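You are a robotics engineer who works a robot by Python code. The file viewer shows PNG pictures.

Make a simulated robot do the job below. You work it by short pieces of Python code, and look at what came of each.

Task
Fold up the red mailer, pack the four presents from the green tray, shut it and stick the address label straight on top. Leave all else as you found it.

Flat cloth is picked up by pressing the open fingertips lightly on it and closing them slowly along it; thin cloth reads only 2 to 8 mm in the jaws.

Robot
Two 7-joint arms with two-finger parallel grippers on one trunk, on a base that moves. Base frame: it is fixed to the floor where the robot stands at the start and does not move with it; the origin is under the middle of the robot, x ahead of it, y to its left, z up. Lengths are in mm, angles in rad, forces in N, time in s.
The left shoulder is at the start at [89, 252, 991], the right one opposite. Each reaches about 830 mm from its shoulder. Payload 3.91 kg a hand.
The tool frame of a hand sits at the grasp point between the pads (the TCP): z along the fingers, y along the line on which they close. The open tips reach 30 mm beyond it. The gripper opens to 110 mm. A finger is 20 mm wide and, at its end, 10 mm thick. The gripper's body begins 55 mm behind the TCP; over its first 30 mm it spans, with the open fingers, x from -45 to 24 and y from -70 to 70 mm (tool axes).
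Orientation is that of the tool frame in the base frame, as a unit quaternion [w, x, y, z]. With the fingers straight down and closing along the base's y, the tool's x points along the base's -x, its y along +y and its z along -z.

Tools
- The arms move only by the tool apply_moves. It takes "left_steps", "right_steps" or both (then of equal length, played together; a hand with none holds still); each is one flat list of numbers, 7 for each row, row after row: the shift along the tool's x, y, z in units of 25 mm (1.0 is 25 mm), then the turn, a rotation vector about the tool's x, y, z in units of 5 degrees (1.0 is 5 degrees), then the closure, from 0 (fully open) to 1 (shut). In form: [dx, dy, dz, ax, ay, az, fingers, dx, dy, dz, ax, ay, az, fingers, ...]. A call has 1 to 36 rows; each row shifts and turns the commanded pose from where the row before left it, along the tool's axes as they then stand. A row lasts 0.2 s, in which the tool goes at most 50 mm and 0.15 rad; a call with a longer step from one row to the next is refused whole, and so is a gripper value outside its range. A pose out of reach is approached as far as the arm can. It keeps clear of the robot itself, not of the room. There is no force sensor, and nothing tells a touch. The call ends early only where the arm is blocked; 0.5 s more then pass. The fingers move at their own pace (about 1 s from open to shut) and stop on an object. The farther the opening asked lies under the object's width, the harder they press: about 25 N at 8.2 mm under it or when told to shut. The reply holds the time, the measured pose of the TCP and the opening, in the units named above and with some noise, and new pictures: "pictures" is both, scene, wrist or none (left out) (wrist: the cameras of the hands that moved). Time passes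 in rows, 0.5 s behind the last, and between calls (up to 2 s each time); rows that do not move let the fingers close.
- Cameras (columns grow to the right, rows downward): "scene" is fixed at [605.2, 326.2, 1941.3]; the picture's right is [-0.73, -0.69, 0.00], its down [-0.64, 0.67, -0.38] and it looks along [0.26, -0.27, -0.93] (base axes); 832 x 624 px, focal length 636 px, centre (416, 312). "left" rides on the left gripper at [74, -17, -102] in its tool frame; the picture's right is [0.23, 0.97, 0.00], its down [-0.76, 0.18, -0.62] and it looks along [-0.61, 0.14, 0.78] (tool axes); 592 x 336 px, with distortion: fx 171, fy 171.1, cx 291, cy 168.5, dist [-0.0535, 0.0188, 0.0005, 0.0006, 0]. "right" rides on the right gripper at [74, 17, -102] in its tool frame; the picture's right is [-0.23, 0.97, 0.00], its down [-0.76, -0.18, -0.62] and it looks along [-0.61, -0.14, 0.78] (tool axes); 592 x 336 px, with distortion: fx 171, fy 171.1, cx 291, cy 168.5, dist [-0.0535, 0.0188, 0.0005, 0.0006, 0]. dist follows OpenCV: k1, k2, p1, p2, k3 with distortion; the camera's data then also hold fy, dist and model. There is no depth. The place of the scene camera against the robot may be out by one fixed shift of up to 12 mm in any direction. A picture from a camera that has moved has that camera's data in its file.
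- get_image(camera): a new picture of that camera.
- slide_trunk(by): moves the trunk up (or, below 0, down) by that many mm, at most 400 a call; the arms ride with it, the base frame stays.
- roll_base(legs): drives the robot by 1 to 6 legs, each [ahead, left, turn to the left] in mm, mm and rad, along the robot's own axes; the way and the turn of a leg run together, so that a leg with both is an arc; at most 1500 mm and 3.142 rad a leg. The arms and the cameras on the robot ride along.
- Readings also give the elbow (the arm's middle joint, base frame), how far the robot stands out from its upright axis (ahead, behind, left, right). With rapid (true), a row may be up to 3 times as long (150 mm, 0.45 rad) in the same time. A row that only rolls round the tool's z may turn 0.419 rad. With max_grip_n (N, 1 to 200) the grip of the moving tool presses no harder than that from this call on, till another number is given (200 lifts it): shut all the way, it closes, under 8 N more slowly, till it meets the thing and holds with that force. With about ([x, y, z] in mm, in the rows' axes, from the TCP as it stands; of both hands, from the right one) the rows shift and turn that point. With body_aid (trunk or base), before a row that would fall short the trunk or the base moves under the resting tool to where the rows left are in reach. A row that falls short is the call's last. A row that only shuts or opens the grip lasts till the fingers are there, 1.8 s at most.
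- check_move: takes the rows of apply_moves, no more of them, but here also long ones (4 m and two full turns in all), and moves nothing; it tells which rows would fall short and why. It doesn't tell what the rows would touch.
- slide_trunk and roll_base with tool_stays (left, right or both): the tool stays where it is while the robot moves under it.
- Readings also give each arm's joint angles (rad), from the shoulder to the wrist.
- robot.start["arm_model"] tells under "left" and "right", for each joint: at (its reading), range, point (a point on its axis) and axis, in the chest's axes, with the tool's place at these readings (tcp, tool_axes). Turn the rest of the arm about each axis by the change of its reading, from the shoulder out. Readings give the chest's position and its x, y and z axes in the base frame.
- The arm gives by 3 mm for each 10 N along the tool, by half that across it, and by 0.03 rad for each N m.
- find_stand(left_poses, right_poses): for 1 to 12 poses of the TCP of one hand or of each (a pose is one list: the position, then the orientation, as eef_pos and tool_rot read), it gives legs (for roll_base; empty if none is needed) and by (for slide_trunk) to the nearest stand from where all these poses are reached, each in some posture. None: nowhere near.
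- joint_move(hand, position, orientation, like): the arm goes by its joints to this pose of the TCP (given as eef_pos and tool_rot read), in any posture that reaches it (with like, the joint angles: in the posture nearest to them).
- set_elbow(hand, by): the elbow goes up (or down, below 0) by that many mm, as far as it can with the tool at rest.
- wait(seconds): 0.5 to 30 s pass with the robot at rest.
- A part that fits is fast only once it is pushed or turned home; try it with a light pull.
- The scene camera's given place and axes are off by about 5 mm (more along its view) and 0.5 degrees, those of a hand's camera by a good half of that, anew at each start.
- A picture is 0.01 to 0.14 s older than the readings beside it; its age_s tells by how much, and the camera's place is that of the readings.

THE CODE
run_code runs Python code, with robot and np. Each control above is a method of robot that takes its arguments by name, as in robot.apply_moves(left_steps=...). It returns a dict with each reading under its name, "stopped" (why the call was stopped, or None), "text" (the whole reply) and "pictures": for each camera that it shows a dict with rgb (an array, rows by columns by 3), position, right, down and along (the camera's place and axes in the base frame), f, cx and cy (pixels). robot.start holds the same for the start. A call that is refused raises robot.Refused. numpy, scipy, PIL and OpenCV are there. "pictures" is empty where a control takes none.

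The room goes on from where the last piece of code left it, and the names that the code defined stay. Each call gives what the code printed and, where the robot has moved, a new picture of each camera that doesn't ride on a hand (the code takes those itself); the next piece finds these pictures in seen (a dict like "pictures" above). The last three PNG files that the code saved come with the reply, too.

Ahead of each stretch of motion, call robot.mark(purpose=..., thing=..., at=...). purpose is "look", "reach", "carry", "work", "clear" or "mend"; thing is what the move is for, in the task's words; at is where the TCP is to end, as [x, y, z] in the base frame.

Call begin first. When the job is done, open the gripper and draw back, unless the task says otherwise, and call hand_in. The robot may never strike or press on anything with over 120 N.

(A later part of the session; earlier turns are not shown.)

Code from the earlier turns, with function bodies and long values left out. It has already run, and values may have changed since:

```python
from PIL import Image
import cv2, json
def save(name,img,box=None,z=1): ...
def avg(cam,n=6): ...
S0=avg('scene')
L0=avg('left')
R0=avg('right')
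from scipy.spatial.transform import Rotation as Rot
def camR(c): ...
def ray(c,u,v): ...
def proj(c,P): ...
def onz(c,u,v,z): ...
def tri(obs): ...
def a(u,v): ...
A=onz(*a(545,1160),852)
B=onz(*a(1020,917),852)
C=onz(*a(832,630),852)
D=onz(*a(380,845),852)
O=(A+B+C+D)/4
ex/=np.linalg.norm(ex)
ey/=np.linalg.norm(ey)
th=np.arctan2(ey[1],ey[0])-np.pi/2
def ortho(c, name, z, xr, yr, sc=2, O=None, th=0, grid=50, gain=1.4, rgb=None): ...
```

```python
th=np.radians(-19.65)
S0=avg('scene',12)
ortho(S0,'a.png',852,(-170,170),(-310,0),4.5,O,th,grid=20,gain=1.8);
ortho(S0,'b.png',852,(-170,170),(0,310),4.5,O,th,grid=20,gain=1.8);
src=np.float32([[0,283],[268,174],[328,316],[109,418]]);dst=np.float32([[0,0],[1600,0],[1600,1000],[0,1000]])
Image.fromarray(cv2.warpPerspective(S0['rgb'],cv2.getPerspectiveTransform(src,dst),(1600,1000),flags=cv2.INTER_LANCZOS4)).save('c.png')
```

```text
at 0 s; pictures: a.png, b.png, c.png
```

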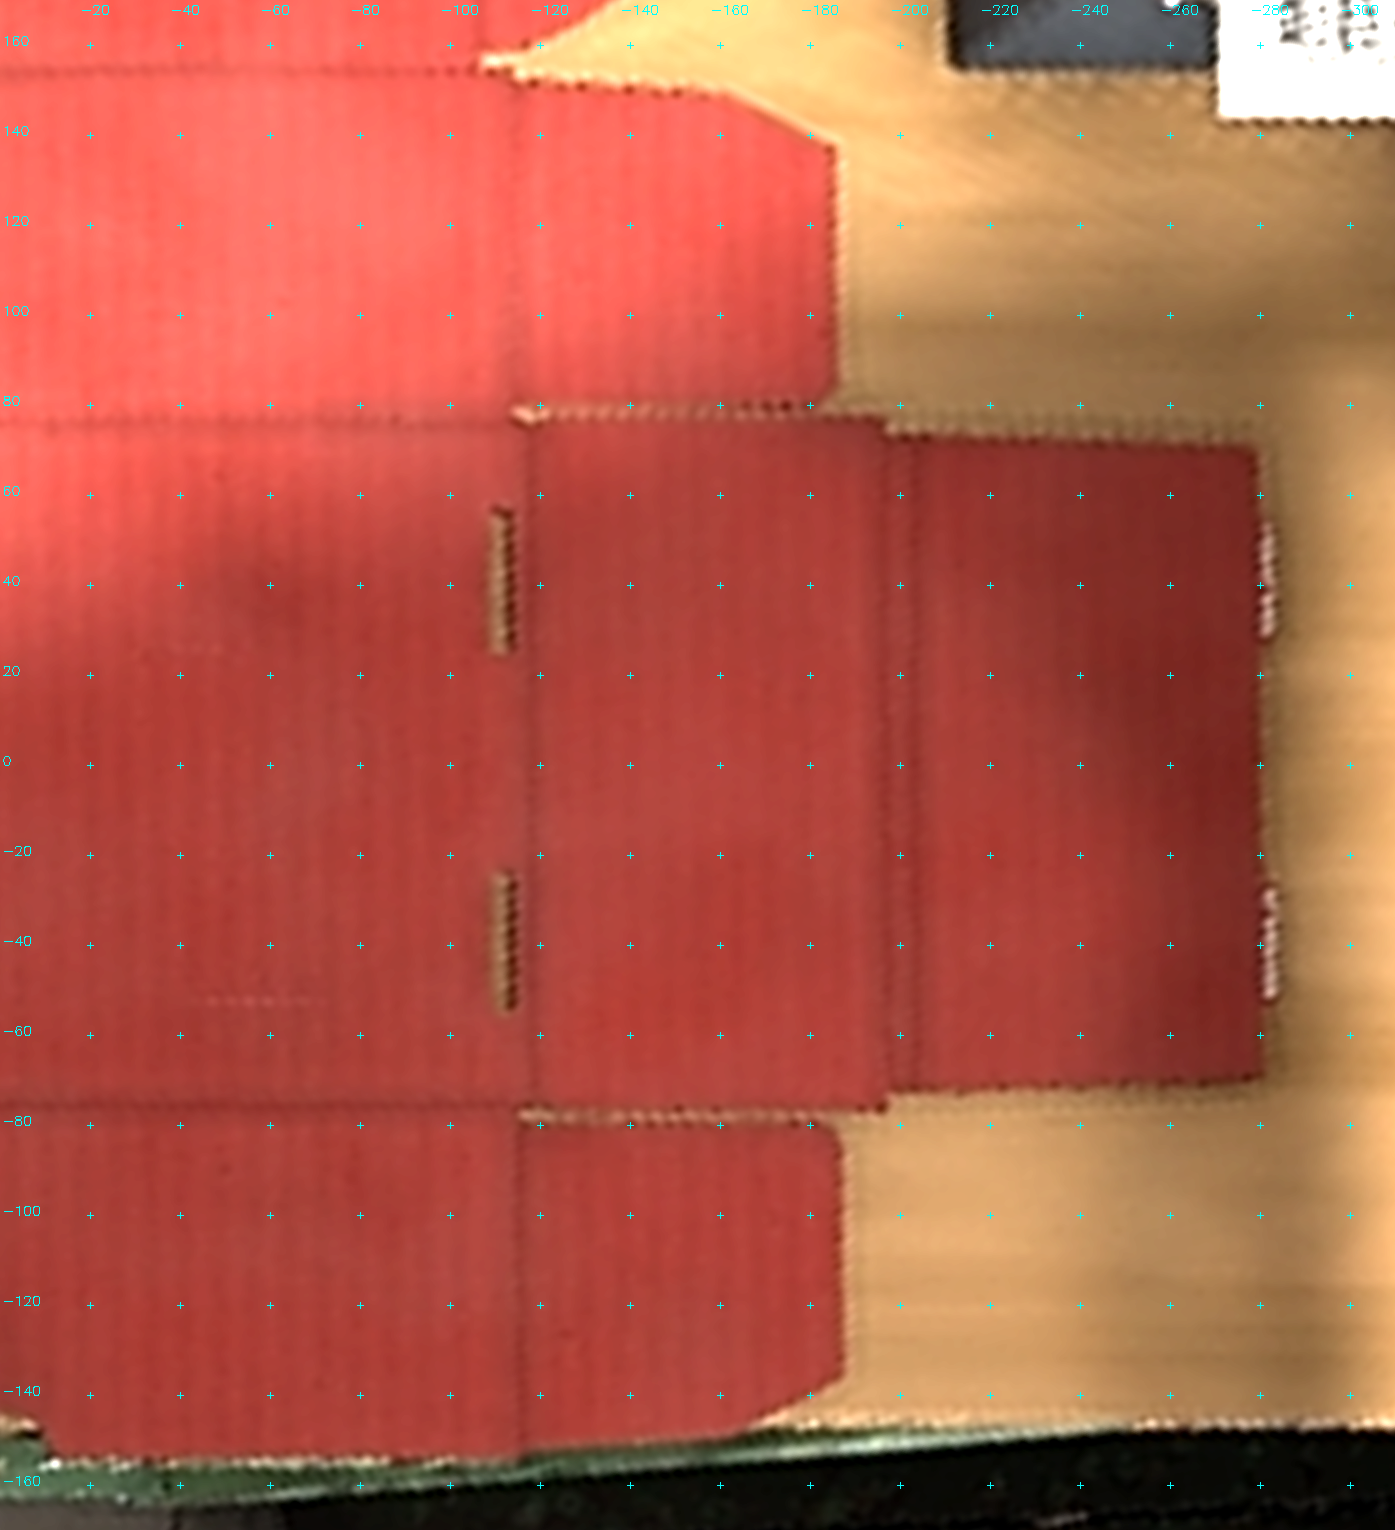

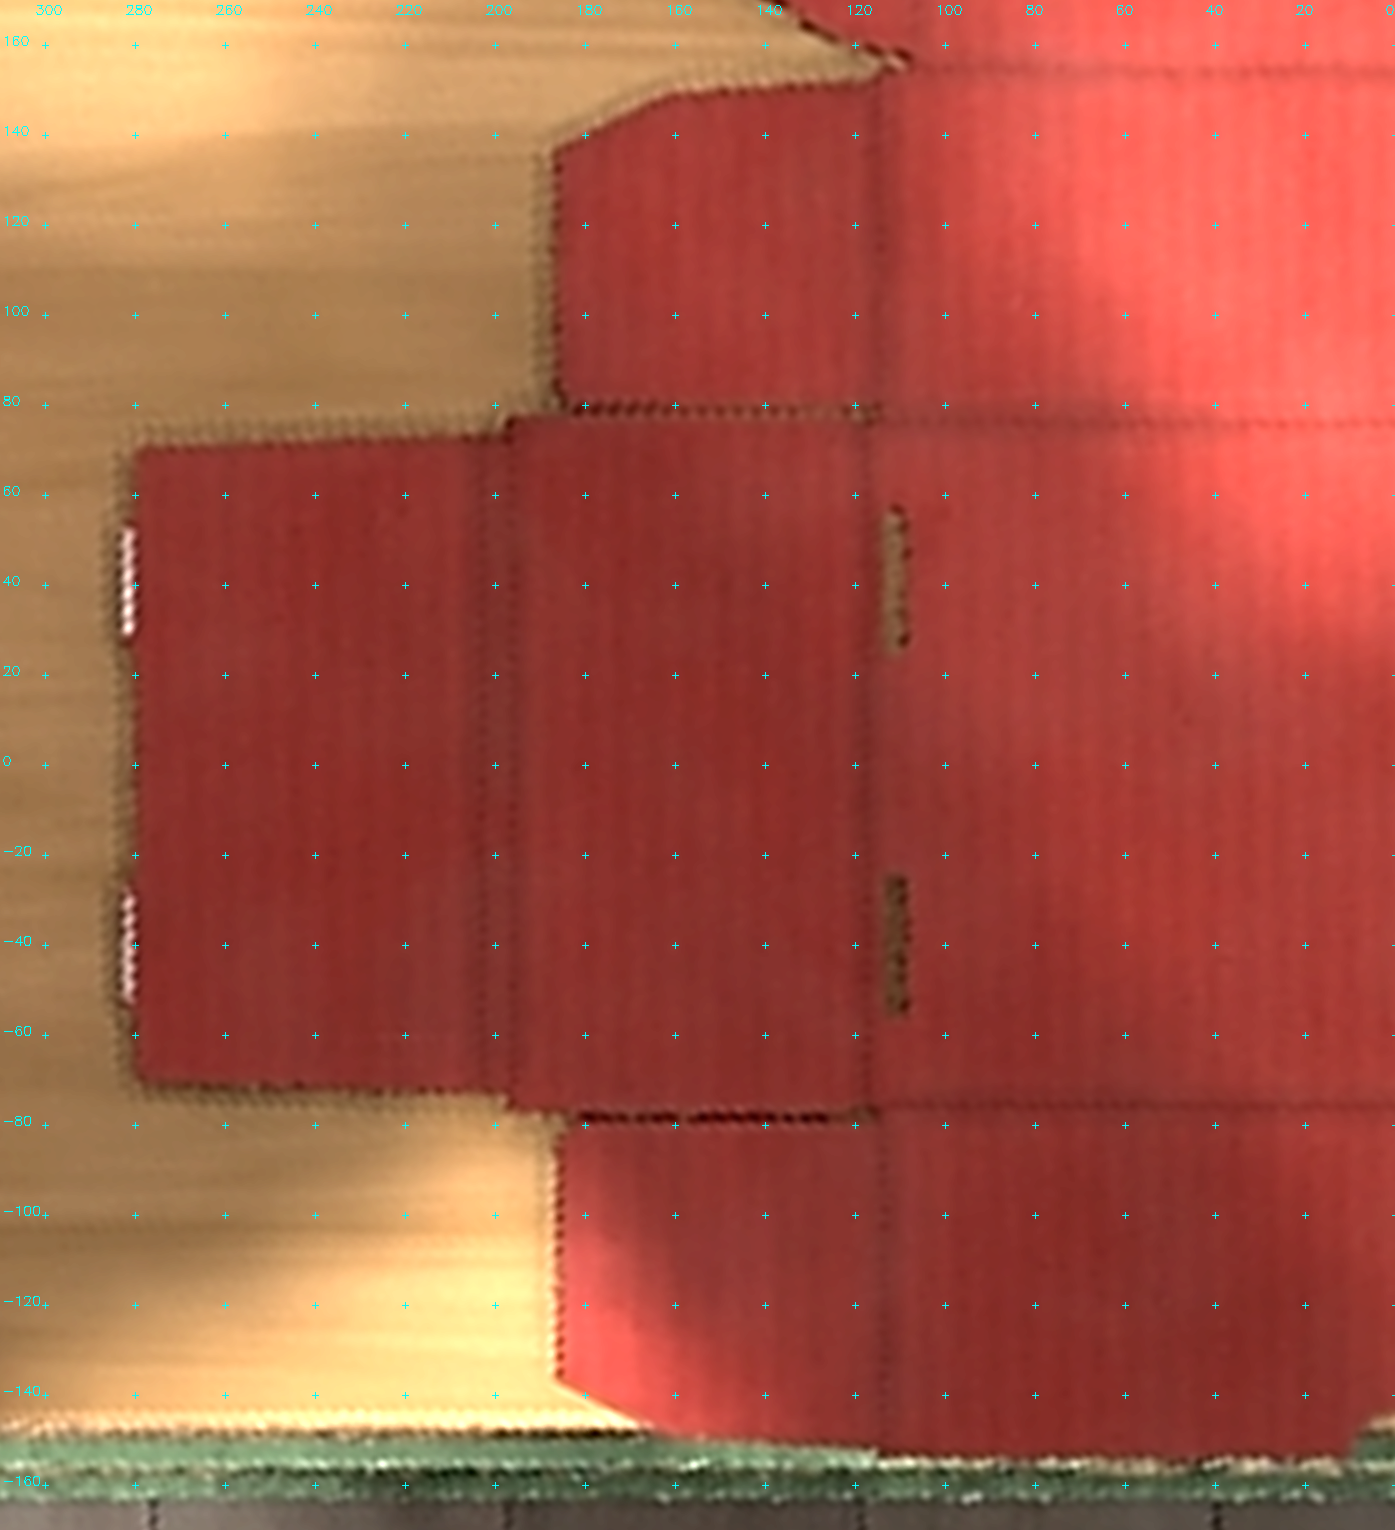

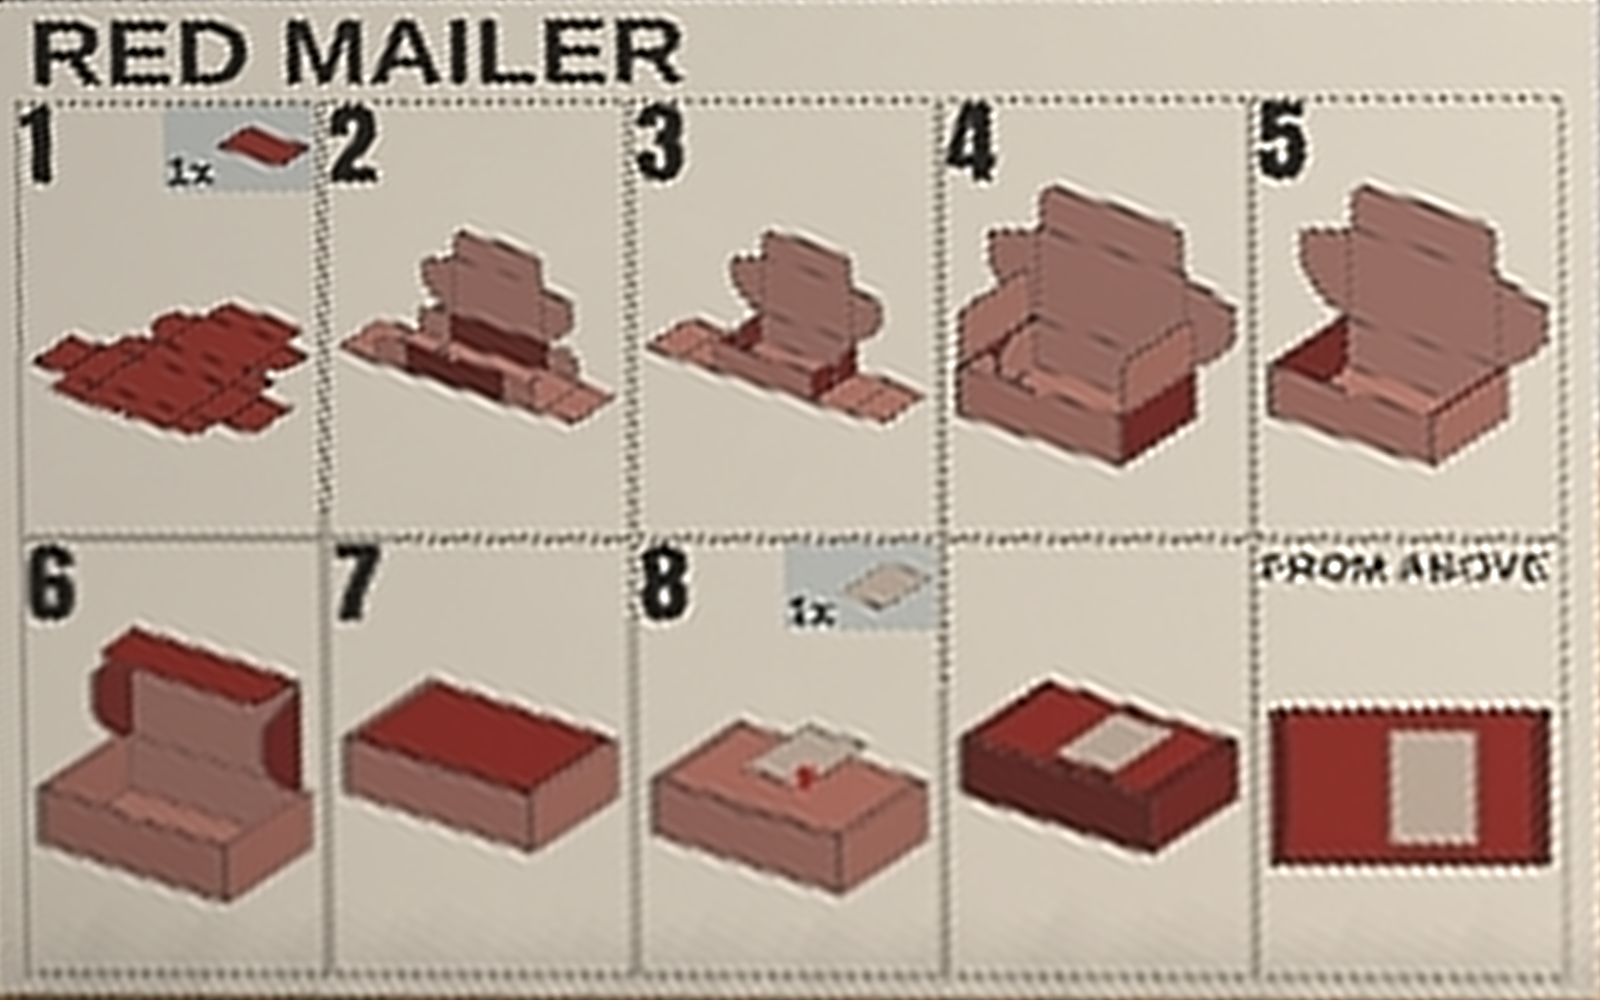

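```python
for c in (L0,R0):
    for u in (200,260,300,340,380,420,480,560):
        print(u,[onz(c,u,1,z)[:2] for z in (0,250,500,800)])
save('a.png',np.clip(L0['rgb']*2.2,0,255).astype(np.uint8),z=2.6)
save('b.png',np.clip(S0['rgb']*2.,0,255).astype(np.uint8),(560,280,832,624),z=4)
```

```text
200 [array([ 309.4, -441.5]), array([ 317., -339.]), array([ 324.6, -236.5]), array([ 333.7, -113.4])]
260 [array([ 236.8, -124.1]), array([258.7, -84.5]), array([280.7, -44.8]), array([307.1,   2.7])]
300 [array([187.7,  86.7]), array([219.4,  84.6]), array([251.1,  82.4]), array([289.2,  79.9])]
340 [array([137.7, 297.2]), array([179.3, 253.4]), array([220.9, 209.5]), array([270.9, 156.9])]
380 [array([ 87.2, 507.8]), array([138.9, 422.2]), array([190.5, 336.6]), array([252.4, 233.9])]
420 [array([ 38.5, 718. ]), array([ 99.8, 590.8]), array([161. , 463.5]), array([234.6, 310.8])]
480 [array([ -25.4, 1027.6]), array([ 48.6, 839. ]), array([122.5, 650.4]), array([211.2, 424.1])]
560 [array([ -83.7, 1412.8]), array([   1.8, 1147.9]), array([ 87.3, 883. ]), array([189.9, 565.1])]
200 [array([  82.1, -696.4]), array([ 134.2, -608.3]), array([ 186.4, -520.1]), array([ 248.9, -414.3])]
260 [array([ 156.2, -387.7]), array([ 193.2, -362.3]), array([ 230.3, -336.8]), array([ 274.8, -306.3])]
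300 [array([ 204.7, -182.3]), array([ 231.9, -198.6]), array([ 259.1, -214.9]), array([ 291.8, -234.4])]
340 [array([252.2,  23.4]), array([269.8, -34.6]), array([287.3, -92.7]), array([ 308.4, -162.4])]
380 [array([299.5, 229.5]), array([307.4, 129.5]), array([315.4,  29.6]), array([325. , -90.3])]
420 [array([348. , 434.6]), array([346.1, 293. ]), array([344.2, 151.4]), array([342. , -18.6])]
480 [array([426.5, 733.3]), array([408.7, 531. ]), array([390.9, 328.7]), array([369.4,  86. ])]
560 [array([ 542.8, 1096.1]), array([501.3, 820.1]), array([459.9, 544.1]), array([410.1, 213. ])]
at 0 s; pictures: a.png, b.png
```

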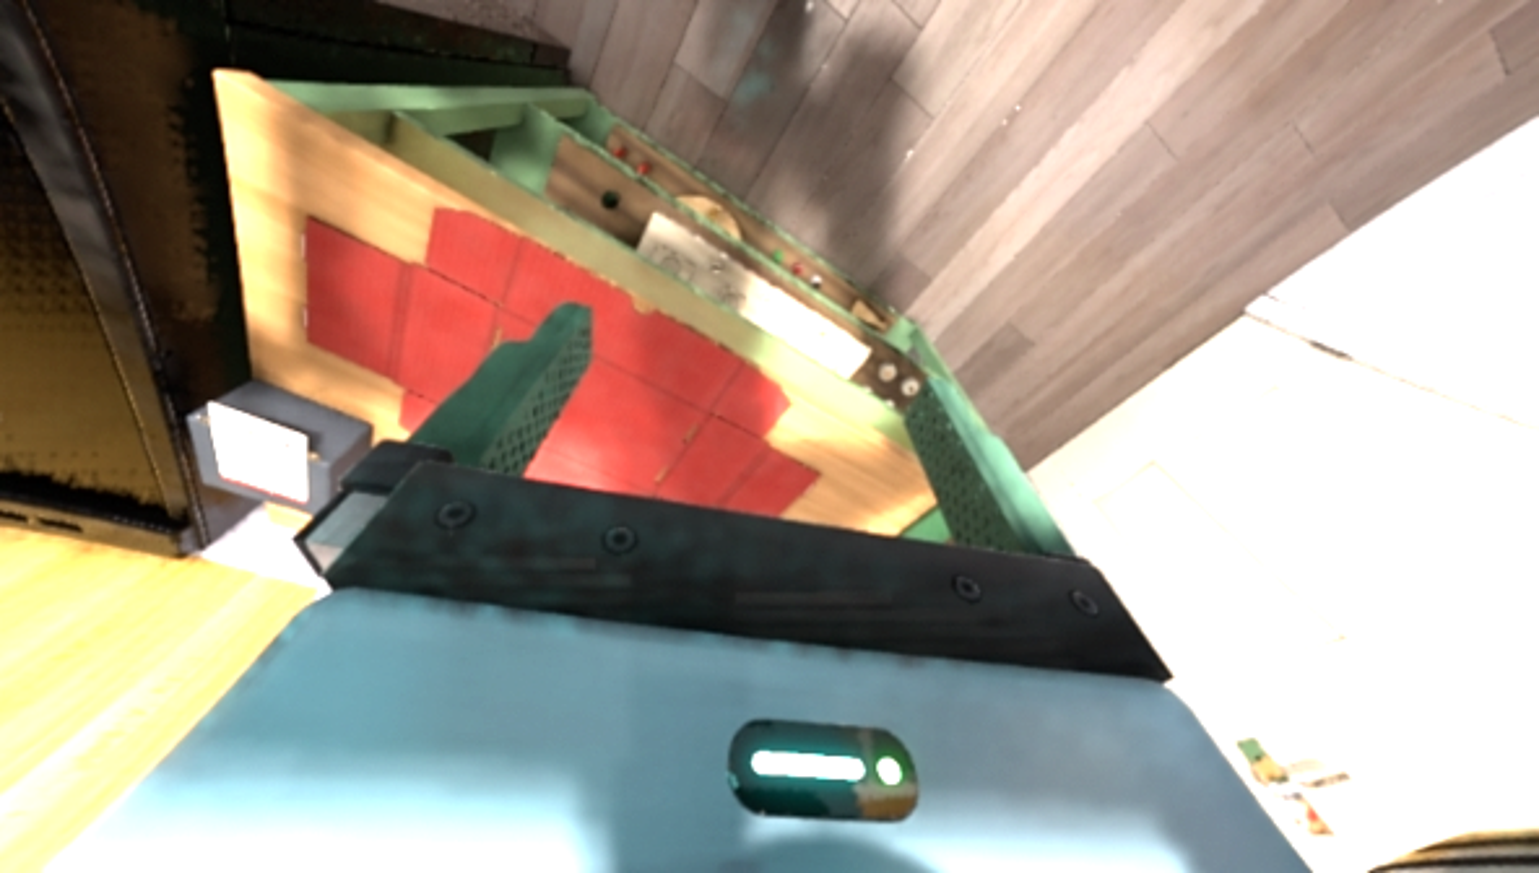

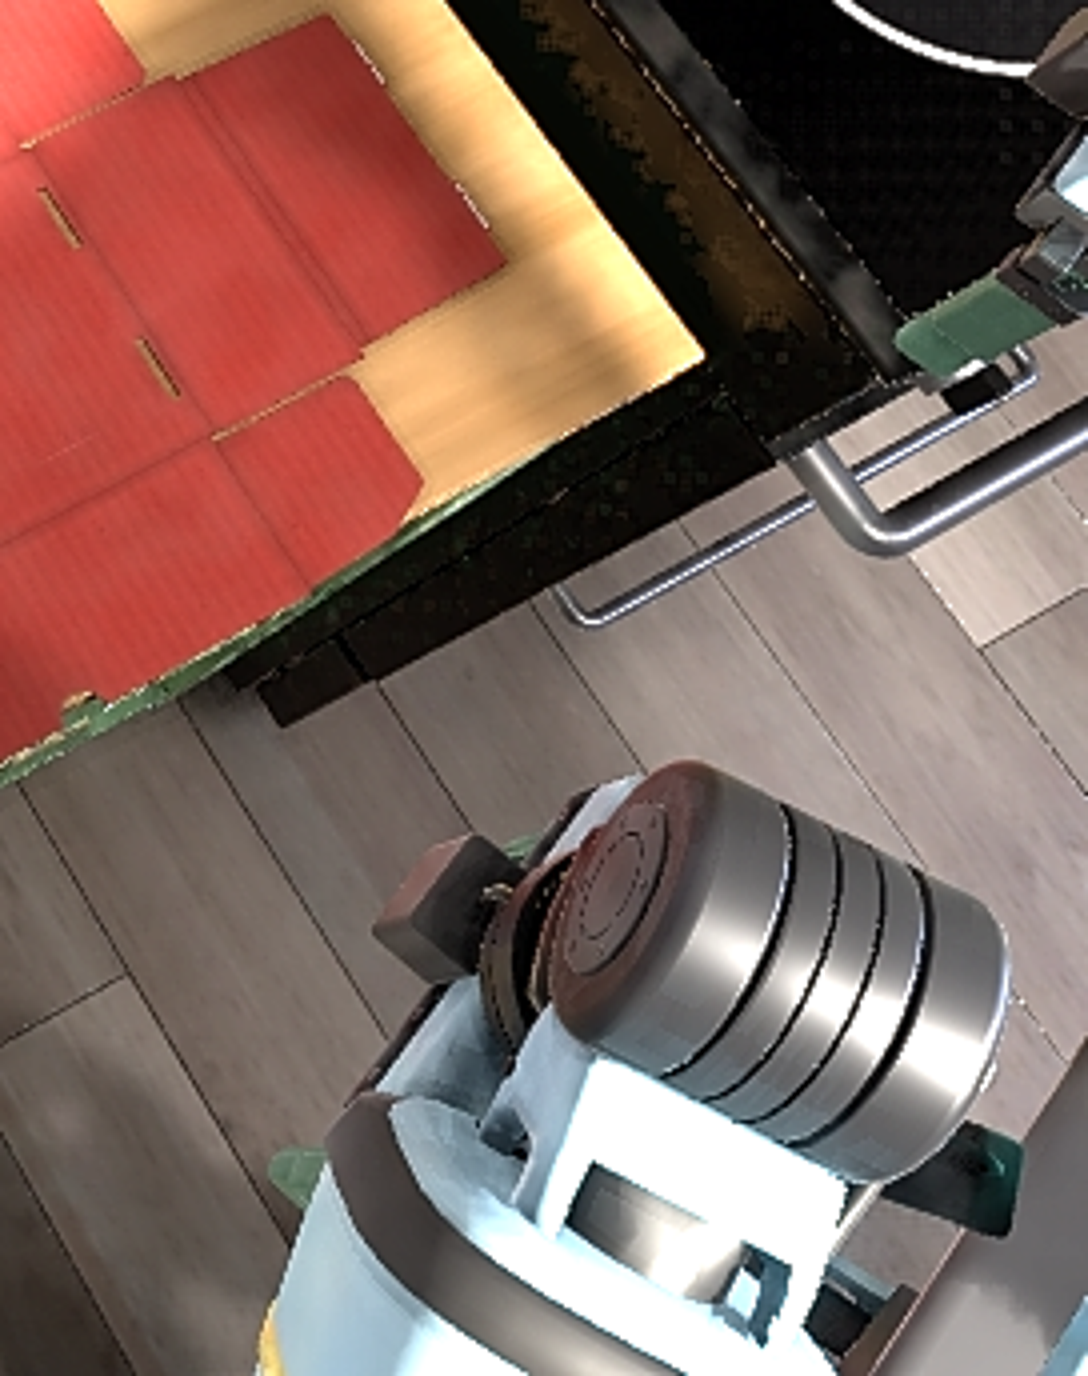

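```python
import pickle
pickle.dump(dict(S0=S0,L0=L0,R0=R0),open('start.pkl','wb'))
AM=robot.start['arm_model']
def q2R(q): return Rot.from_quat([q[1],q[2],q[3],q[0]]).as_matrix()
def R2q(R): q=Rot.from_matrix(R).as_quat(); return [q[3],q[0],q[1],q[2]]
def Rx(d): return Rot.from_euler('x',d,degrees=True).as_matrix()
def Ry(d): return Rot.from_euler('y',d,degrees=True).as_matrix()
def Rz(d): return Rot.from_euler('z',d,degrees=True).as_matrix()
def rod(ax,t):
    K=np.array([[0,-ax[2],ax[1]],[ax[2],0,-ax[0]],[-ax[1],ax[0],0]]); return np.eye(3)+np.sin(t)*K+(1-np.cos(t))*K@K
def fk(h,q):
    m=AM[h];R=np.eye(3);t=np.zeros(3);pts=[];axs=[]
    for i in range(7):
        ax=np.array(m['axis'][i]);ax=ax/np.linalg.norm(ax);p=np.array(m['point'][i])
        pts.append(R@p+t);axs.append(R@ax)
        Ri=rod(ax,q[i]-m['at'][i]);t=t+R@(p-Ri@p);R=R@Ri
    return R@np.array(m['tcp'])+t,R@np.array(m['tool_axes']).T,np.array(pts),np.array(axs)
for h in('left','right'):
    p,R,pts,_=fk(h,robot.start[h+'_joint angles']);CR=np.array(robot.start['chest axes']).T;cp=np.array(robot.start['chest position'])
    print(CR@p+cp,(CR@R).round(2).tolist(),(pts@CR.T+cp))
# box frame
TH=np.radians(-19.65);OB=np.array([O[0],O[1],850.]);RB=Rz(np.degrees(TH))
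def b2w(P): return np.array(P,float)@RB.T+OB
def w2b(P): return (np.array(P,float)-OB)@RB
# presents' top corners in scene (crop 110,360 x4) and right camera (crop 260,70 x5)
def b(u,v): return (S0,110+u/4,360+v/4)
def r(u,v): return (R0,260+u/5,70+v/5)
def l(u,v): return (L0,60+u/5,10+v/5)
def c8(u,v): return (S0,530+u/8,160+v/8)
for n,o in dict(lab1=[c8(695,750),l(291,786)],lab2=[c8(978,612),l(101,722)],lab3=[c8(418,358),l(290,917)],lab4=[c8(693,236),l(124,872)],
  disp=[c8(460,815),l(416,768)],blue1=[b(762,645),r(1488,497)],blue2=[b(635,338),r(1232,657)],pink=[b(333,695),r(1637,603)],pink2=[b(218,380),r(1348,733)]).items():
    P,e=tri(o);print(n,w2b(P),e)
print(robot.find_stand(left_poses=[list(b2w([0,60,30]))+R2q(RB@q2R([0,0,1,0])),list(b2w([90,590,40]))+R2q(RB@q2R([0,0,1,0]))],right_poses=[list(b2w([0,-290,30]))+R2q(RB@q2R([0,0,1,0])),list(b2w([200,-150,30]))+R2q(RB@q2R([0,0,1,0]))]))
save('a.png',np.clip(L0['rgb']*2.2,0,255).astype(np.uint8),(150,100,250,200),z=10)
save('b.png',np.clip(R0['rgb']*1.5,0,255).astype(np.uint8),(150,100,470,220),z=5)
```

```text
[ 422.    93.4 1159. ] [[-1.0, 0.0, 0.0], [0.0, 1.0, 0.0], [-0.0, 0.0, -1.0]] [[  90.2  182.7  991.1]
 [  90.2  252.7  991.1]
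 [ 161.1  289.7 1050.9]
 [ 331.3  348.7 1201.5]
 [ 374.4  276.2 1260.2]
 [ 421.9   93.  1348.9]
 [ 421.9   93.1 1294. ]]
[ 413.1 -279.6 1126.8] [[-1.0, 0.0, 0.0], [0.0, 1.0, -0.0], [-0.0, -0.0, -1.0]] [[  90.2 -181.3  991.1]
 [  90.2 -251.3  991.1]
 [ 107.4 -317.6 1063.8]
 [ 171.3 -456.3 1242.2]
 [ 254.9 -411.3 1281.7]
 [ 413.  -279.3 1316.8]
 [ 413.1 -279.4 1261.7]]
lab1 [ 121.5 -228.5   78.1] [1.2 1.2]
lab2 [ 121.1 -303.9   80.5] [0.9 0.9]
lab3 [ 234.2 -227.4   80.8] [0.8 0.8]
lab4 [ 230.7 -299.3   86.7] [0.1 0.1]
disp [ 151.7 -206.4   13.3] [0.1 0.1]
blue1 [-28.8 459.9  12.5] [3.5 3.5]
blue2 [110.5 458.5  12.2] [4.7 4.7]
pink [ 33.6 620.2  12.7] [5.4 5.4]
pink2 [177.4 621.4   8.7] [7.3 7.3]
{'stopped': None, 'text': 'legs: [[300.0, 225.0, 0.0], [0.0, 0.0, -0.262]]\nby: 0.0', 'legs': [[300.0, 225.0, 0.0], [0.0, 0.0, -0.262]], 'by': 0.0, 'pictures': {}}
at 0 s; pictures: scene, a.png, b.png
```

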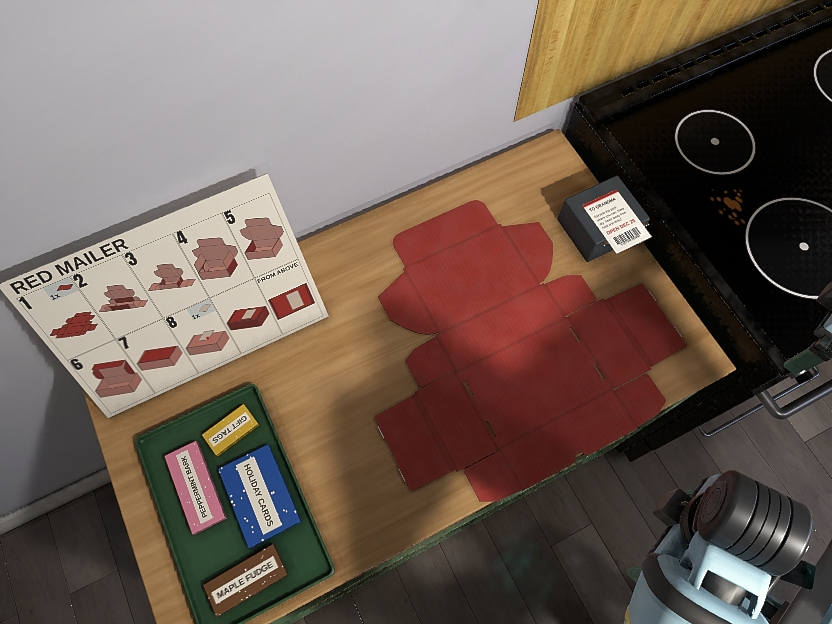

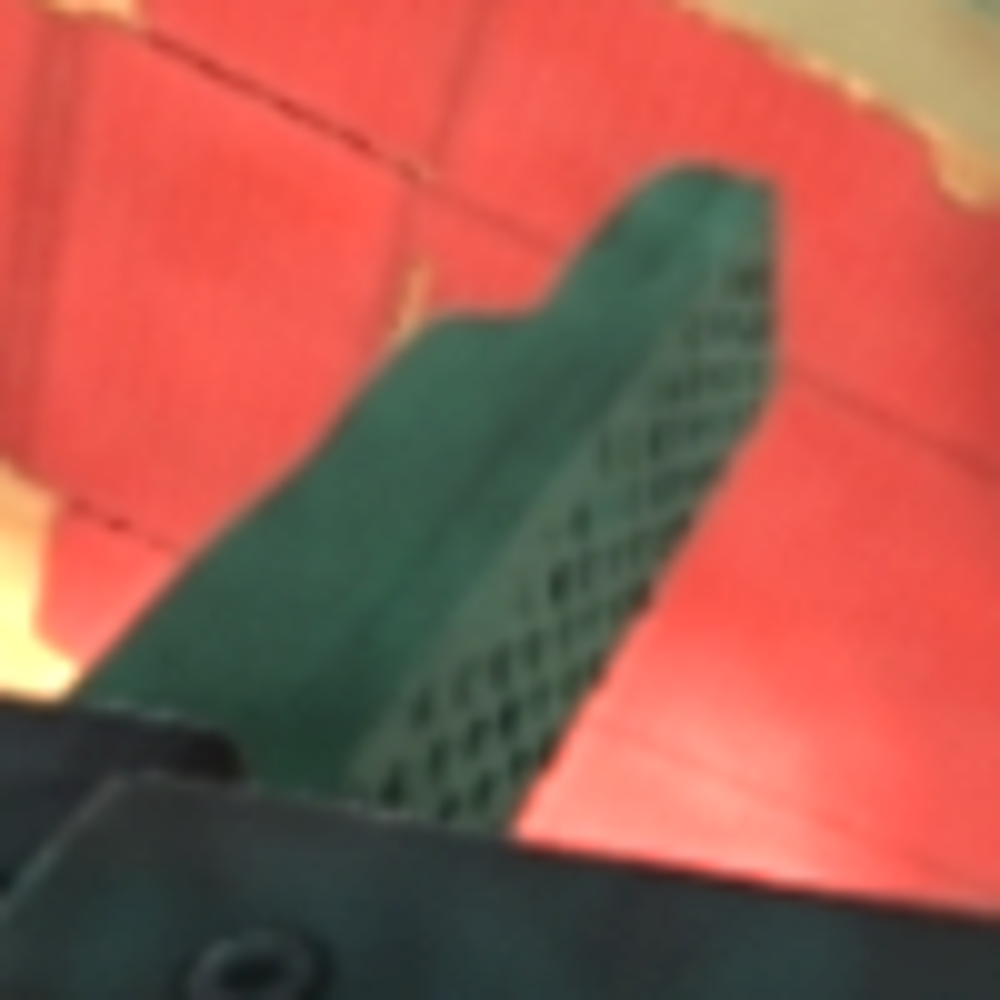

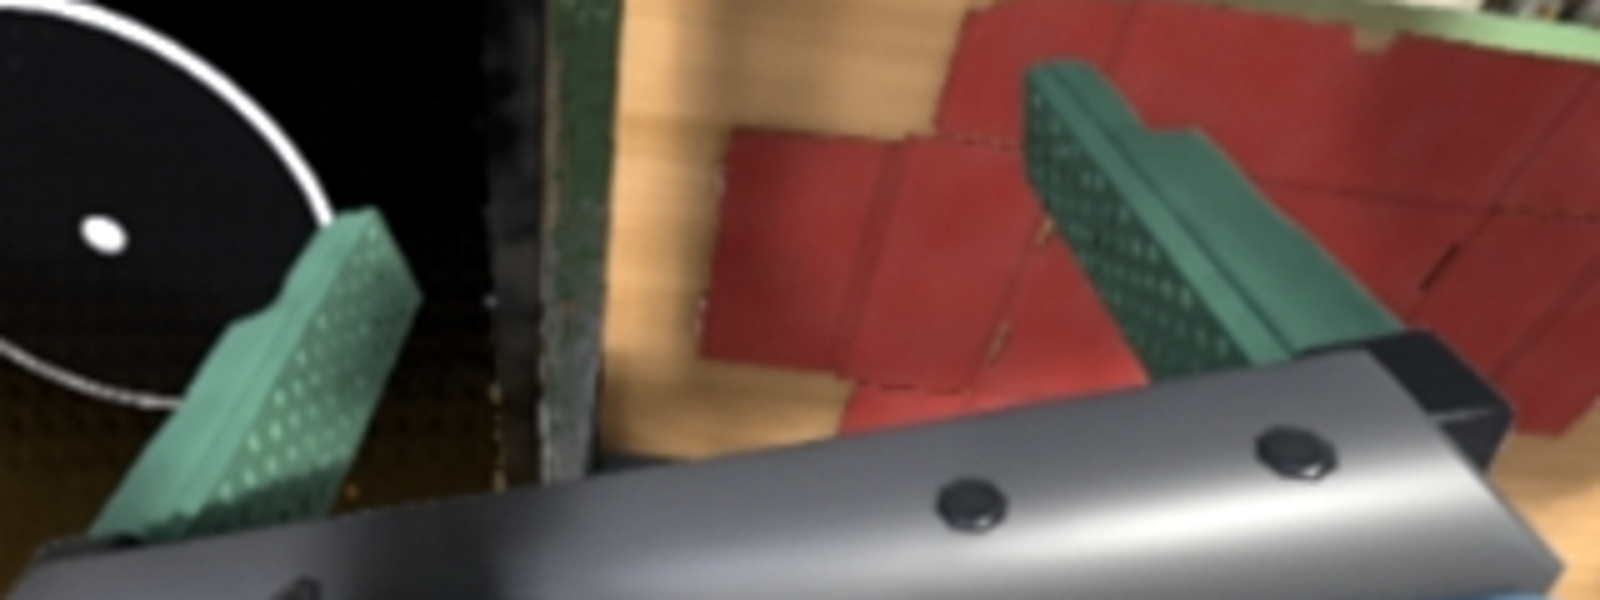

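```python
def toolcam(c,h,st):
    p=np.array(st[h+'_eef_pos']);R=q2R(st[h+'_tool_rot']);d=dict(c)
    d['position']=R.T@(c['position']-p)
    for k in('right','down','along'): d[k]=R.T@c[k]
    return d
TL=toolcam(L0,'left',robot.start);TR=toolcam(R0,'right',robot.start)
print(TL['position'],TR['position'])
def onax(c,u,v,i,val):
    o,d=ray(c,u,v);return o+d*(val-o[i])/d[i]
print('L side');
for u,v in[(775,188),(700,162),(640,180),(540,305),(430,320),(310,450),(70,700),(340,780)]: print((u,v),onax(TL,150+u/10,100+v/10,0,10))
print('L pad')
for u,v in[(775,188),(780,385),(515,830),(340,780)]: print((u,v),onax(TL,150+u/10,100+v/10,1,-55))
print('R side')
for u,v in[(1025,72),(1080,60),(1145,130),(1197,132),(1400,330),(1255,360)]: print((u,v),onax(TR,150+u/5,100+v/5,0,10))
print('R pad')
for u,v in[(1025,72),(1027,172),(1150,380),(1255,360)]: print((u,v),onax(TR,150+u/5,100+v/5,1,55))
for u,v in[(375,208),(422,297),(325,510),(190,520)]: print((u,v),onax(TR,150+u/5,100+v/5,1,-55))
print('body')
for u,v in[(130,258),(462,217),(427,183),(160,208),(451,186),(440,169)]: print(onax(TR,u,v,0,24),onax(TR,u,v,2,-55))
```

```text
[  74.6  -17.5 -103. ] [  73.8   18.3 -103.5]
L side
(775, 188) [ 10.  -55.6  30. ]
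(700, 162) [ 10.  -62.3  31.9]
(640, 180) [ 10.  -65.3  26.6]
(540, 305) [ 10.  -64.5   4.8]
(430, 320) [ 10.  -69.9   0.1]
(310, 450) [ 10.  -69.5 -16.6]
(70, 700) [ 10.  -69.4 -40.1]
(340, 780) [ 10.  -55.6 -42.4]
L pad
(775, 188) [ 11.1 -55.   27.8]
(780, 385) [ -8.3 -55.   29.9]
(515, 830) [ -8.1 -55.  -27.1]
(340, 780) [ 11.  -55.  -43.3]
R side
(1025, 72) [10.  58.4 35.8]
(1080, 60) [10.  67.5 36.1]
(1145, 130) [10.  67.3  8.8]
(1197, 132) [10.  73.1  5.5]
(1400, 330) [ 10.   73.  -39.1]
(1255, 360) [ 10.   58.9 -39.9]
R pad
(1025, 72) [15.3 55.  24.1]
(1027, 172) [-1.8 55.  23.4]
(1150, 380) [ -3.3  55.  -27. ]
(1255, 360) [ 16.1  55.  -46. ]
(375, 208) [ 14.9 -55.   27. ]
(422, 297) [ -4.7 -55.   26.9]
(325, 510) [ -4.2 -55.  -25.3]
(190, 520) [ 14.7 -55.  -42.4]
body
[ 24.  -56.2 -75.9] [ -13.8 -112.7  -55. ]
[ 24.   56.3 -75.4] [-12.3  84.  -55. ]
[ 24.   55.2 -61.2] [ 16.7  60.7 -55. ]
[ 24.  -59.7 -51.7] [ 27.2 -54.7 -55. ]
[ 24.   61.1 -64.1] [ 12.5  71.  -55. ]
[ 24.   63.  -55.6] [ 23.3  63.6 -55. ]
at 0 s; pictures: none, as the robot has not moved
```

```python
def ik(h,p,R,q0,CR,cp,it=60):
    pc=CR.T@(p-cp);Rc=CR.T@R;q=np.array(q0,float);rg=np.array(AM[h]['range']);mid=rg.mean(1);hw=(rg[:,1]-rg[:,0])/2
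    for i in range(it):
        pp,RR,pts,axs=fk(h,q)
        e=np.r_[(pc-pp)/300,Rot.from_matrix(Rc@RR.T).as_rotvec()]
        J=np.r_[np.cross(axs,pp-pts).T/300,axs.T]
        Jp=J.T@np.linalg.inv(J@J.T+1e-3*np.eye(6))
        g=-0.15*((q-mid)/hw)**5*(i<it-8)
        dq=Jp@e+(np.eye(7)-Jp@J)@g
        dq*=min(1,0.3/np.abs(dq).max())
        q=np.clip(q+dq,rg[:,0],rg[:,1])
    pp,RR,pts,axs=fk(h,q)
    return q,np.linalg.norm(pc-pp)+300*np.linalg.norm(Rot.from_matrix(Rc@RR.T).as_rotvec()),pts@CR.T+cp
DOWN=q2R([0,0,1,0])
def ori(az,tilt,roll=0):
    # fingers lean by tilt from straight down toward azimuth az (0=+X, 90=+Y); roll = yaw of the hand before leaning
    ax=np.array([np.sin(np.radians(az)),-np.cos(np.radians(az)),0])
    return rod(ax,np.radians(tilt))@Rz(roll)@DOWN
keys=[('right',[-150,-40,-10],ori(30,45,30)),('right',[0,-290,0],ori(0,0)),('right',[260,-100,10],ori(50,55,50)),('right',[320,-110,0],ori(0,30)),('right',[100,-60,80],ori(90,55,90)),
('right',[0,-60,80],ori(90,30)),('right',[140,-265,80],ori(0,85,90)),('left',[0,60,0],ori(-90,30)),('left',[0,290,0],ori(0,0)),('left',[100,595,0],ori(0,0)),('left',[0,0,10],ori(0,0,-90)),('left',[-80,570,10],ori(0,0,90)),('left',[80,0,300],ori(0,30))]
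CR0=np.array(robot.start['chest axes']).T
np.set_printoptions(precision=2)
for X0,up in((-470,0),(-470,130),(-470,250),(-430,200)):
    print(X0,up)
    for h,t,R in keys:
        q,e,pts=ik(h,np.array(t)-30*R[:,2],R,robot.start[h+'_joint angles'],CR0,np.array([X0+75,20,153+up]))
        rg=np.array(AM[h]['range']);print('  ',h,t,round(e),q,'marg',np.minimum(q-rg[:,0],rg[:,1]-q).min().round(2),'elb',pts[3].round())
```

```text
-470 0
   right [-150, -40, -10] 304 [-0.46  2.57  1.3   2.51  0.88 -1.45  2.01] marg 0.0 elb [-113. -389.  269.]
   right [0, -290, 0] 0 [-0.14  2.16  0.82  2.02  1.93 -1.36  0.84] marg 0.41 elb [-223. -497.  273.]
   right [260, -100, 10] 0 [-0.78  2.47  1.29  1.43  1.99 -0.48 -0.32] marg 0.1 elb [-103. -418.  178.]
   right [320, -110, 0] 259 [-0.8   2.57  1.45  1.08  1.34 -1.2   0.84] marg 0.0 elb [ -86. -388.  179.]
   right [100, -60, 80] 0 [-0.77  2.35  1.52  1.63  2.42 -0.96 -0.95] marg 0.22 elb [-127. -448.  183.]
   right [0, -60, 80] 0 [-0.46  2.37  1.38  1.97  2.17 -1.1   1.12] marg 0.19 elb [-146. -442.  256.]
   right [140, -265, 80] 0 [-0.3   2.11  0.67  2.35 -0.1  -1.17  0.46] marg 0.17 elb [-214. -508.  234.]
   left [0, 60, 0] 0 [ 2.12  0.67 -1.32  2.01 -1.42  1.27 -1.81] marg 0.51 elb [-100.  455.  126.]
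   left [0, 290, 0] 0 [ 2.35  1.01 -1.5   2.04 -1.41  1.71 -2.1 ] marg 0.3 elb [-178.  537.  173.]
   left [100, 595, 0] 53 [ 2.35  1.09 -1.55  1.06 -1.59  1.74 -3.  ] marg 0.0 elb [-202.  554.  169.]
   left [0, 0, 10] 59 [ 2.27  0.17 -1.38  1.67 -1.48  1.76 -3.  ] marg 0.0 elb [-47. 299. 169.]
   left [-80, 570, 10] 0 [ 1.88  1.66 -1.01  1.86 -1.47  1.8  -1.35] marg 0.21 elb [-378.  606.  158.]
   left [80, 0, 300] 0 [ 2.85  0.05 -1.34  1.19 -1.54  1.83 -1.98] marg 0.12 elb [-116.  259.  347.]
-470 130
   right [-150, -40, -10] 218 [-1.15  2.57  1.01  2.51  0.1  -1.73  1.76] marg 0.0 elb [ -96. -392.  194.]
   right [0, -290, 0] 0 [-0.41  2.18  0.74  2.04  1.68 -1.1   0.93] marg 0.38 elb [-188. -493.  356.]
   right [260, -100, 10] 0 [-1.01  2.52  1.26  1.33  2.07 -0.29 -0.55] marg 0.05 elb [ -94. -404.  243.]
   right [320, -110, 0] 274 [-1.    2.57  1.41  1.07  1.19 -1.04  0.93] marg 0.0 elb [ -84. -388.  249.]
   right [100, -60, 80] 0 [-0.94  2.36  1.38  1.63  2.44 -0.78 -1.18] marg 0.21 elb [-122. -446.  265.]
   right [0, -60, 80] 0 [-0.61  2.38  1.17  2.05  1.94 -0.83  1.11] marg 0.18 elb [-129. -441.  345.]
   right [140, -265, 80] 0 [-0.69  2.23  0.63  2.19 -0.43 -1.33  0.68] marg 0.32 elb [-161. -484.  301.]
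   left [0, 60, 0] 0 [ 1.91  0.68 -1.48  1.99 -1.66  1.08 -1.88] marg 0.53 elb [-112.  458.  195.]
   left [0, 290, 0] 0 [ 2.08  1.02 -1.59  2.06 -1.68  1.5  -2.1 ] marg 0.46 elb [-180.  539.  246.]
   left [100, 595, 0] 50 [ 2.07  1.11 -1.52  1.08 -1.59  1.48 -3.  ] marg 0.0 elb [-205.  556.  249.]
   left [0, 0, 10] 58 [ 2.22  0.18 -1.71  1.7  -1.58  1.44 -3.  ] marg 0.0 elb [-46. 302. 272.]
   left [-80, 570, 10] 0 [ 1.8   1.68 -1.33  1.89 -1.58  1.41 -1.35] marg 0.6 elb [-382.  606.  280.]
   left [80, 0, 300] 0 [ 2.66  0.16 -1.45  1.58 -1.63  1.68 -1.73] marg 0.3 elb [-82. 296. 423.]
-470 250
   right [-150, -40, -10] 193 [-1.15  2.57  0.73  2.45 -0.21 -1.59  1.93] marg 0.0 elb [-100. -396.  308.]
   right [0, -290, 0] 0 [-0.7   2.29  0.68  1.91  1.48 -0.85  1.02] marg 0.28 elb [-146. -470.  424.]
   right [260, -100, 10] 124 [-1.09  2.57  0.93  1.1   0.52  0.22  1.12] marg 0.0 elb [ -93. -393.  330.]
   right [320, -110, 0] 341 [-1.15  2.57  1.36  0.96  1.07 -0.87  0.99] marg 0.0 elb [ -92. -389.  323.]
   right [100, -60, 80] 0 [-1.15  2.43  1.32  1.48  2.52 -0.69 -1.46] marg 0.01 elb [-114. -426.  328.]
   right [0, -60, 80] 0 [-0.8   2.46  1.01  1.98  1.73 -0.6   1.11] marg 0.11 elb [-105. -422.  415.]
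   right [140, -265, 80] 0 [-1.02  2.4   0.62  1.91 -0.58 -1.44  0.88] marg 0.14 elb [-124. -443.  347.]
   left [0, 60, 0] 0 [ 1.73  0.63 -1.59  1.82 -1.81  0.9  -2.  ] marg 0.69 elb [-124.  444.  260.]
   left [0, 290, 0] 0 [ 1.85  0.95 -1.66  1.92 -1.9   1.29 -2.11] marg 0.59 elb [-176.  526.  314.]
   left [100, 595, 0] 72 [ 1.82  1.   -1.49  0.9  -1.58  1.25 -3.  ] marg 0.0 elb [-187.  535.  317.]
   left [0, 0, 10] 59 [ 2.15  0.09 -2.    1.58 -1.64  1.14 -3.  ] marg 0.0 elb [-46. 276. 360.]
   left [-80, 570, 10] 0 [ 1.64  1.56 -1.5   1.77 -1.68  1.09 -1.33] marg 0.74 elb [-350.  604.  375.]
   left [80, 0, 300] 0 [ 2.5   0.2  -1.59  1.76 -1.8   1.55 -1.57] marg 0.45 elb [-61. 307. 487.]
-430 200
   right [-150, -40, -10] 297 [-1.15  2.57  0.75  2.51 -0.19 -1.85  1.89] marg 0.0 elb [ -60. -396.  258.]
   right [0, -290, 0] 0 [-0.52  2.18  0.62  2.13  1.46 -0.94  1.09] marg 0.38 elb [-141. -494.  403.]
   right [260, -100, 10] 5 [-0.93  2.57  0.89  1.42  0.93  0.08  0.73] marg 0.0 elb [ -47. -394.  324.]
   right [320, -110, 0] 229 [-1.1   2.57  1.36  1.19  1.05 -0.97  1.09] marg 0.0 elb [ -48. -389.  289.]
   right [100, -60, 80] 0 [-1.01  2.32  1.27  1.74  2.44 -0.61 -1.29] marg 0.14 elb [ -93. -456.  313.]
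   right [0, -60, 80] 0 [-0.67  2.39  1.01  2.17  1.69 -0.64  1.28] marg 0.17 elb [ -83. -439.  396.]
   right [140, -265, 80] 0 [-0.9   2.29  0.58  2.16 -0.59 -1.5   0.77] marg 0.26 elb [-107. -472.  326.]
   left [0, 60, 0] 0 [ 1.78  0.7  -1.56  2.05 -1.86  0.98 -1.82] marg 0.46 elb [-89. 463. 228.]
   left [0, 290, 0] 0 [ 1.91  1.06 -1.62  2.14 -1.87  1.39 -2.03] marg 0.37 elb [-158.  547.  284.]
   left [100, 595, 0] 35 [ 1.88  1.2  -1.5   1.23 -1.6   1.32 -3.  ] marg 0.0 elb [-198.  572.  297.]
   left [0, 0, 10] 17 [ 2.18  0.15 -1.88  1.79 -1.66  1.27 -3.  ] marg 0.0 elb [ -6. 294. 325.]
   left [-80, 570, 10] 0 [ 1.68  1.74 -1.47  1.95 -1.65  1.15 -1.34] marg 0.57 elb [-359.  605.  356.]
   left [80, 0, 300] 0 [ 2.59  0.2  -1.51  1.83 -1.69  1.64 -1.51] marg 0.37 elb [-32. 308. 470.]
at 0 s; pictures: none, as the robot has not moved
```

```python
ST=dict(robot.start)
CMD={h:[np.array(ST[h+'_eef_pos'],float),q2R(ST[h+'_tool_rot']),0.0] for h in('left','right')}
def rows_from(p,R,seq):
    out=[]
    for p2,R2,g in seq:
        out+=list(R.T@(p2-p)/25)+list(np.degrees(Rot.from_matrix(R.T@R2).as_rotvec())/5)+[float(np.clip(g,0,1))]
        p,R=p2,R2
    return [float(x) for x in out]
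def virt(h,keys,X0,Y0,up):
    seq=[(np.array(t,float)-30*R[:,2]+np.array([-X0,-Y0,850-up]),R,1) for t,R in keys]
    return robot.check_move(**{h+'_steps':rows_from(CMD[h][0],CMD[h][1],seq)})['text']
for X0,up in((-500,100),(-540,100),(-580,100)):
  for tilt in(30,45):
    print(X0,up,tilt,virt('left',[([-160,30,60],ori(0,tilt)),([-158,30,-15],ori(0,tilt)),([-130,30,45],ori(0,tilt)),([-50,30,50],ori(0,tilt))],X0,20,up))
print(virt('right',[([10,-70,50],ori(90,25,90)),([10,-70,0],ori(90,25,90))],-540,20,100))
print(virt('right',[([10,-70,50],ori(90,25,0)),([10,-70,0],ori(90,25,0))],-540,20,100))
```

```text
-500 100 30 left hand would fall short: row 1, 2, 3, 4 (row 1: the arm would meet the robot's body; short by 143.0 mm and 0.227 rad; another posture of the arm reaches the last pose; with body_aid the robot looks for a place from which the rows are in reach)
-500 100 45 left hand would fall short: row 1, 2, 3, 4 (row 1: the arm would meet the robot's body; short by 167.0 mm and 0.367 rad; another posture of the arm reaches the last pose; with body_aid the robot looks for a place from which the rows are in reach)
-540 100 30 every row is in reach
-540 100 45 left hand would fall short: row 1, 2, 3, 4 (row 1: the arm would meet the robot's body; short by 83.0 mm and 0.175 rad; another posture of the arm reaches the last pose; with body_aid the robot looks for a place from which the rows are in reach)
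-580 100 30 every row is in reach
-580 100 45 every row is in reach
every row is in reach
every row is in reach
at 0 s; pictures: scene
```

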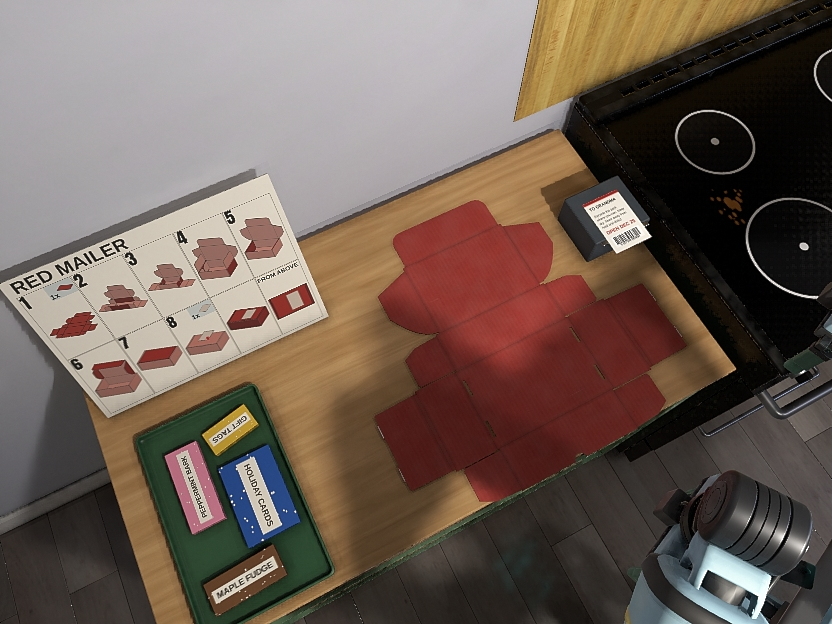

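```python
def upd(r):
    global ST
    ST=r
    return r
def show(r=None):
    r=r or ST
    for h in('left','right'):
        p=np.array(r[h+'_eef_pos']);R=q2R(r[h+'_tool_rot'])
        print(h,'tip',w2b(p+30*R[:,2]).round(1),'err',(RB.T@(p-CMD[h][0])).round(1),'rot',np.degrees(RB.T@Rot.from_matrix(R@CMD[h][1].T).as_rotvec()).round(1),'open',r[h+'_opening'],'q',r[h+'_joint angles'],'elb',w2b(r[h+'_elbow']).round())
    print('t',r['clock'],'stopped',r['stopped'])
def sync(hs=('left','right')):
    for h in hs: CMD[h][0]=np.array(ST[h+'_eef_pos'],float);CMD[h][1]=q2R(ST[h+'_tool_rot'])
robot.mark(purpose='reach',thing='red mailer',at=[float(x) for x in b2w([0,-70,250])])
r_=upd(robot.slide_trunk(by=110,tool_stays='both'));print(r_['text'])
x,y,hd=ST['robot x, y, heading'];tgt=b2w([-565,20,0]);dth=TH-hd
v=Rz(-np.degrees(hd+dth/2))@np.array([tgt[0]-x,tgt[1]-y,0])/np.sinc(dth/2/np.pi)
print(v,dth)
r_=upd(robot.roll_base(legs=[[float(v[0]),float(v[1]),float(dth)]]));print(r_['text'])
sync();show();print(w2b(list(ST['robot x, y, heading'][:2])+[850]))
```

```text
clock: 2.3
left_eef_pos: [422.4, 92.5, 1158.9]
left_tool_rot: [0.0, 0.0, 1.0, 0.0]
left_opening: 110.3
left_joint angles: [2.669, 0.469, -1.497, 1.731, -1.002, 1.798, -1.794]
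left_elbow: [332.3, 377.1, 1263.2]
right_eef_pos: [411.5, -279.2, 1126.1]
right_tool_rot: [0.0, 0.0, 1.0, 0.001]
right_opening: 109.9
right_joint angles: [0.208, 2.358, 0.677, 1.957, 2.335, -1.48, 0.747]
right_elbow: [171.4, -476.8, 1325.3]
trunk travel left (down, up): [-360.0, 154.0]
robot x, y, heading: [-1.1, 1.6, -0.001]
stands out: [467.0, 304.0, 439.0, 554.0]
chest position: [54.3, 0.4, 1104.7]
chest axes: [[0.8645, 0.0, -0.5026], [0.0, 1.0, 0.0], [0.5026, 0.0, 0.8645]]
[112.78 186.49   0.  ] -0.34195719801688573
clock: 4.7
left_eef_pos: [569.3, 111.2, 1159.6]
left_tool_rot: [0.0, 0.17, 0.986, 0.001]
left_opening: 110.3
left_joint angles: [2.669, 0.469, -1.497, 1.731, -1.002, 1.798, -1.794]
left_elbow: [580.4, 406.9, 1263.8]
right_eef_pos: [436.8, -236.8, 1126.7]
right_tool_rot: [0.0, 0.169, 0.986, 0.001]
right_opening: 109.9
right_joint angles: [0.209, 2.358, 0.677, 1.957, 2.335, -1.482, 0.747]
right_elbow: [148.0, -339.7, 1325.0]
trunk travel left (down, up): [-359.0, 156.0]
robot x, y, heading: [140.6, 162.9, -0.342]
stands out: [466.0, 304.0, 438.0, 555.0]
chest position: [193.2, 147.5, 1104.3]
chest axes: [[0.8153, -0.2882, -0.5023], [0.3335, 0.9427, 0.0005], [0.4734, -0.1679, 0.8647]]
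left tip [-143.7  113.1  279.6] err [0. 0. 0.] rot [0. 0. 0.] open 110.3 q [2.669, 0.469, -1.497, 1.731, -1.002, 1.798, -1.794] elb [-233.  395.  414.]
right tip [-151.5 -259.2  246.7] err [0. 0. 0.] rot [0. 0. 0.] open 109.9 q [0.209, 2.358, 0.677, 1.957, 2.335, -1.482, 0.747] elb [-389. -453.  475.]
t 4.7 stopped None
[-564.81   17.58    0.  ]
at 5 s; pictures: scene
```

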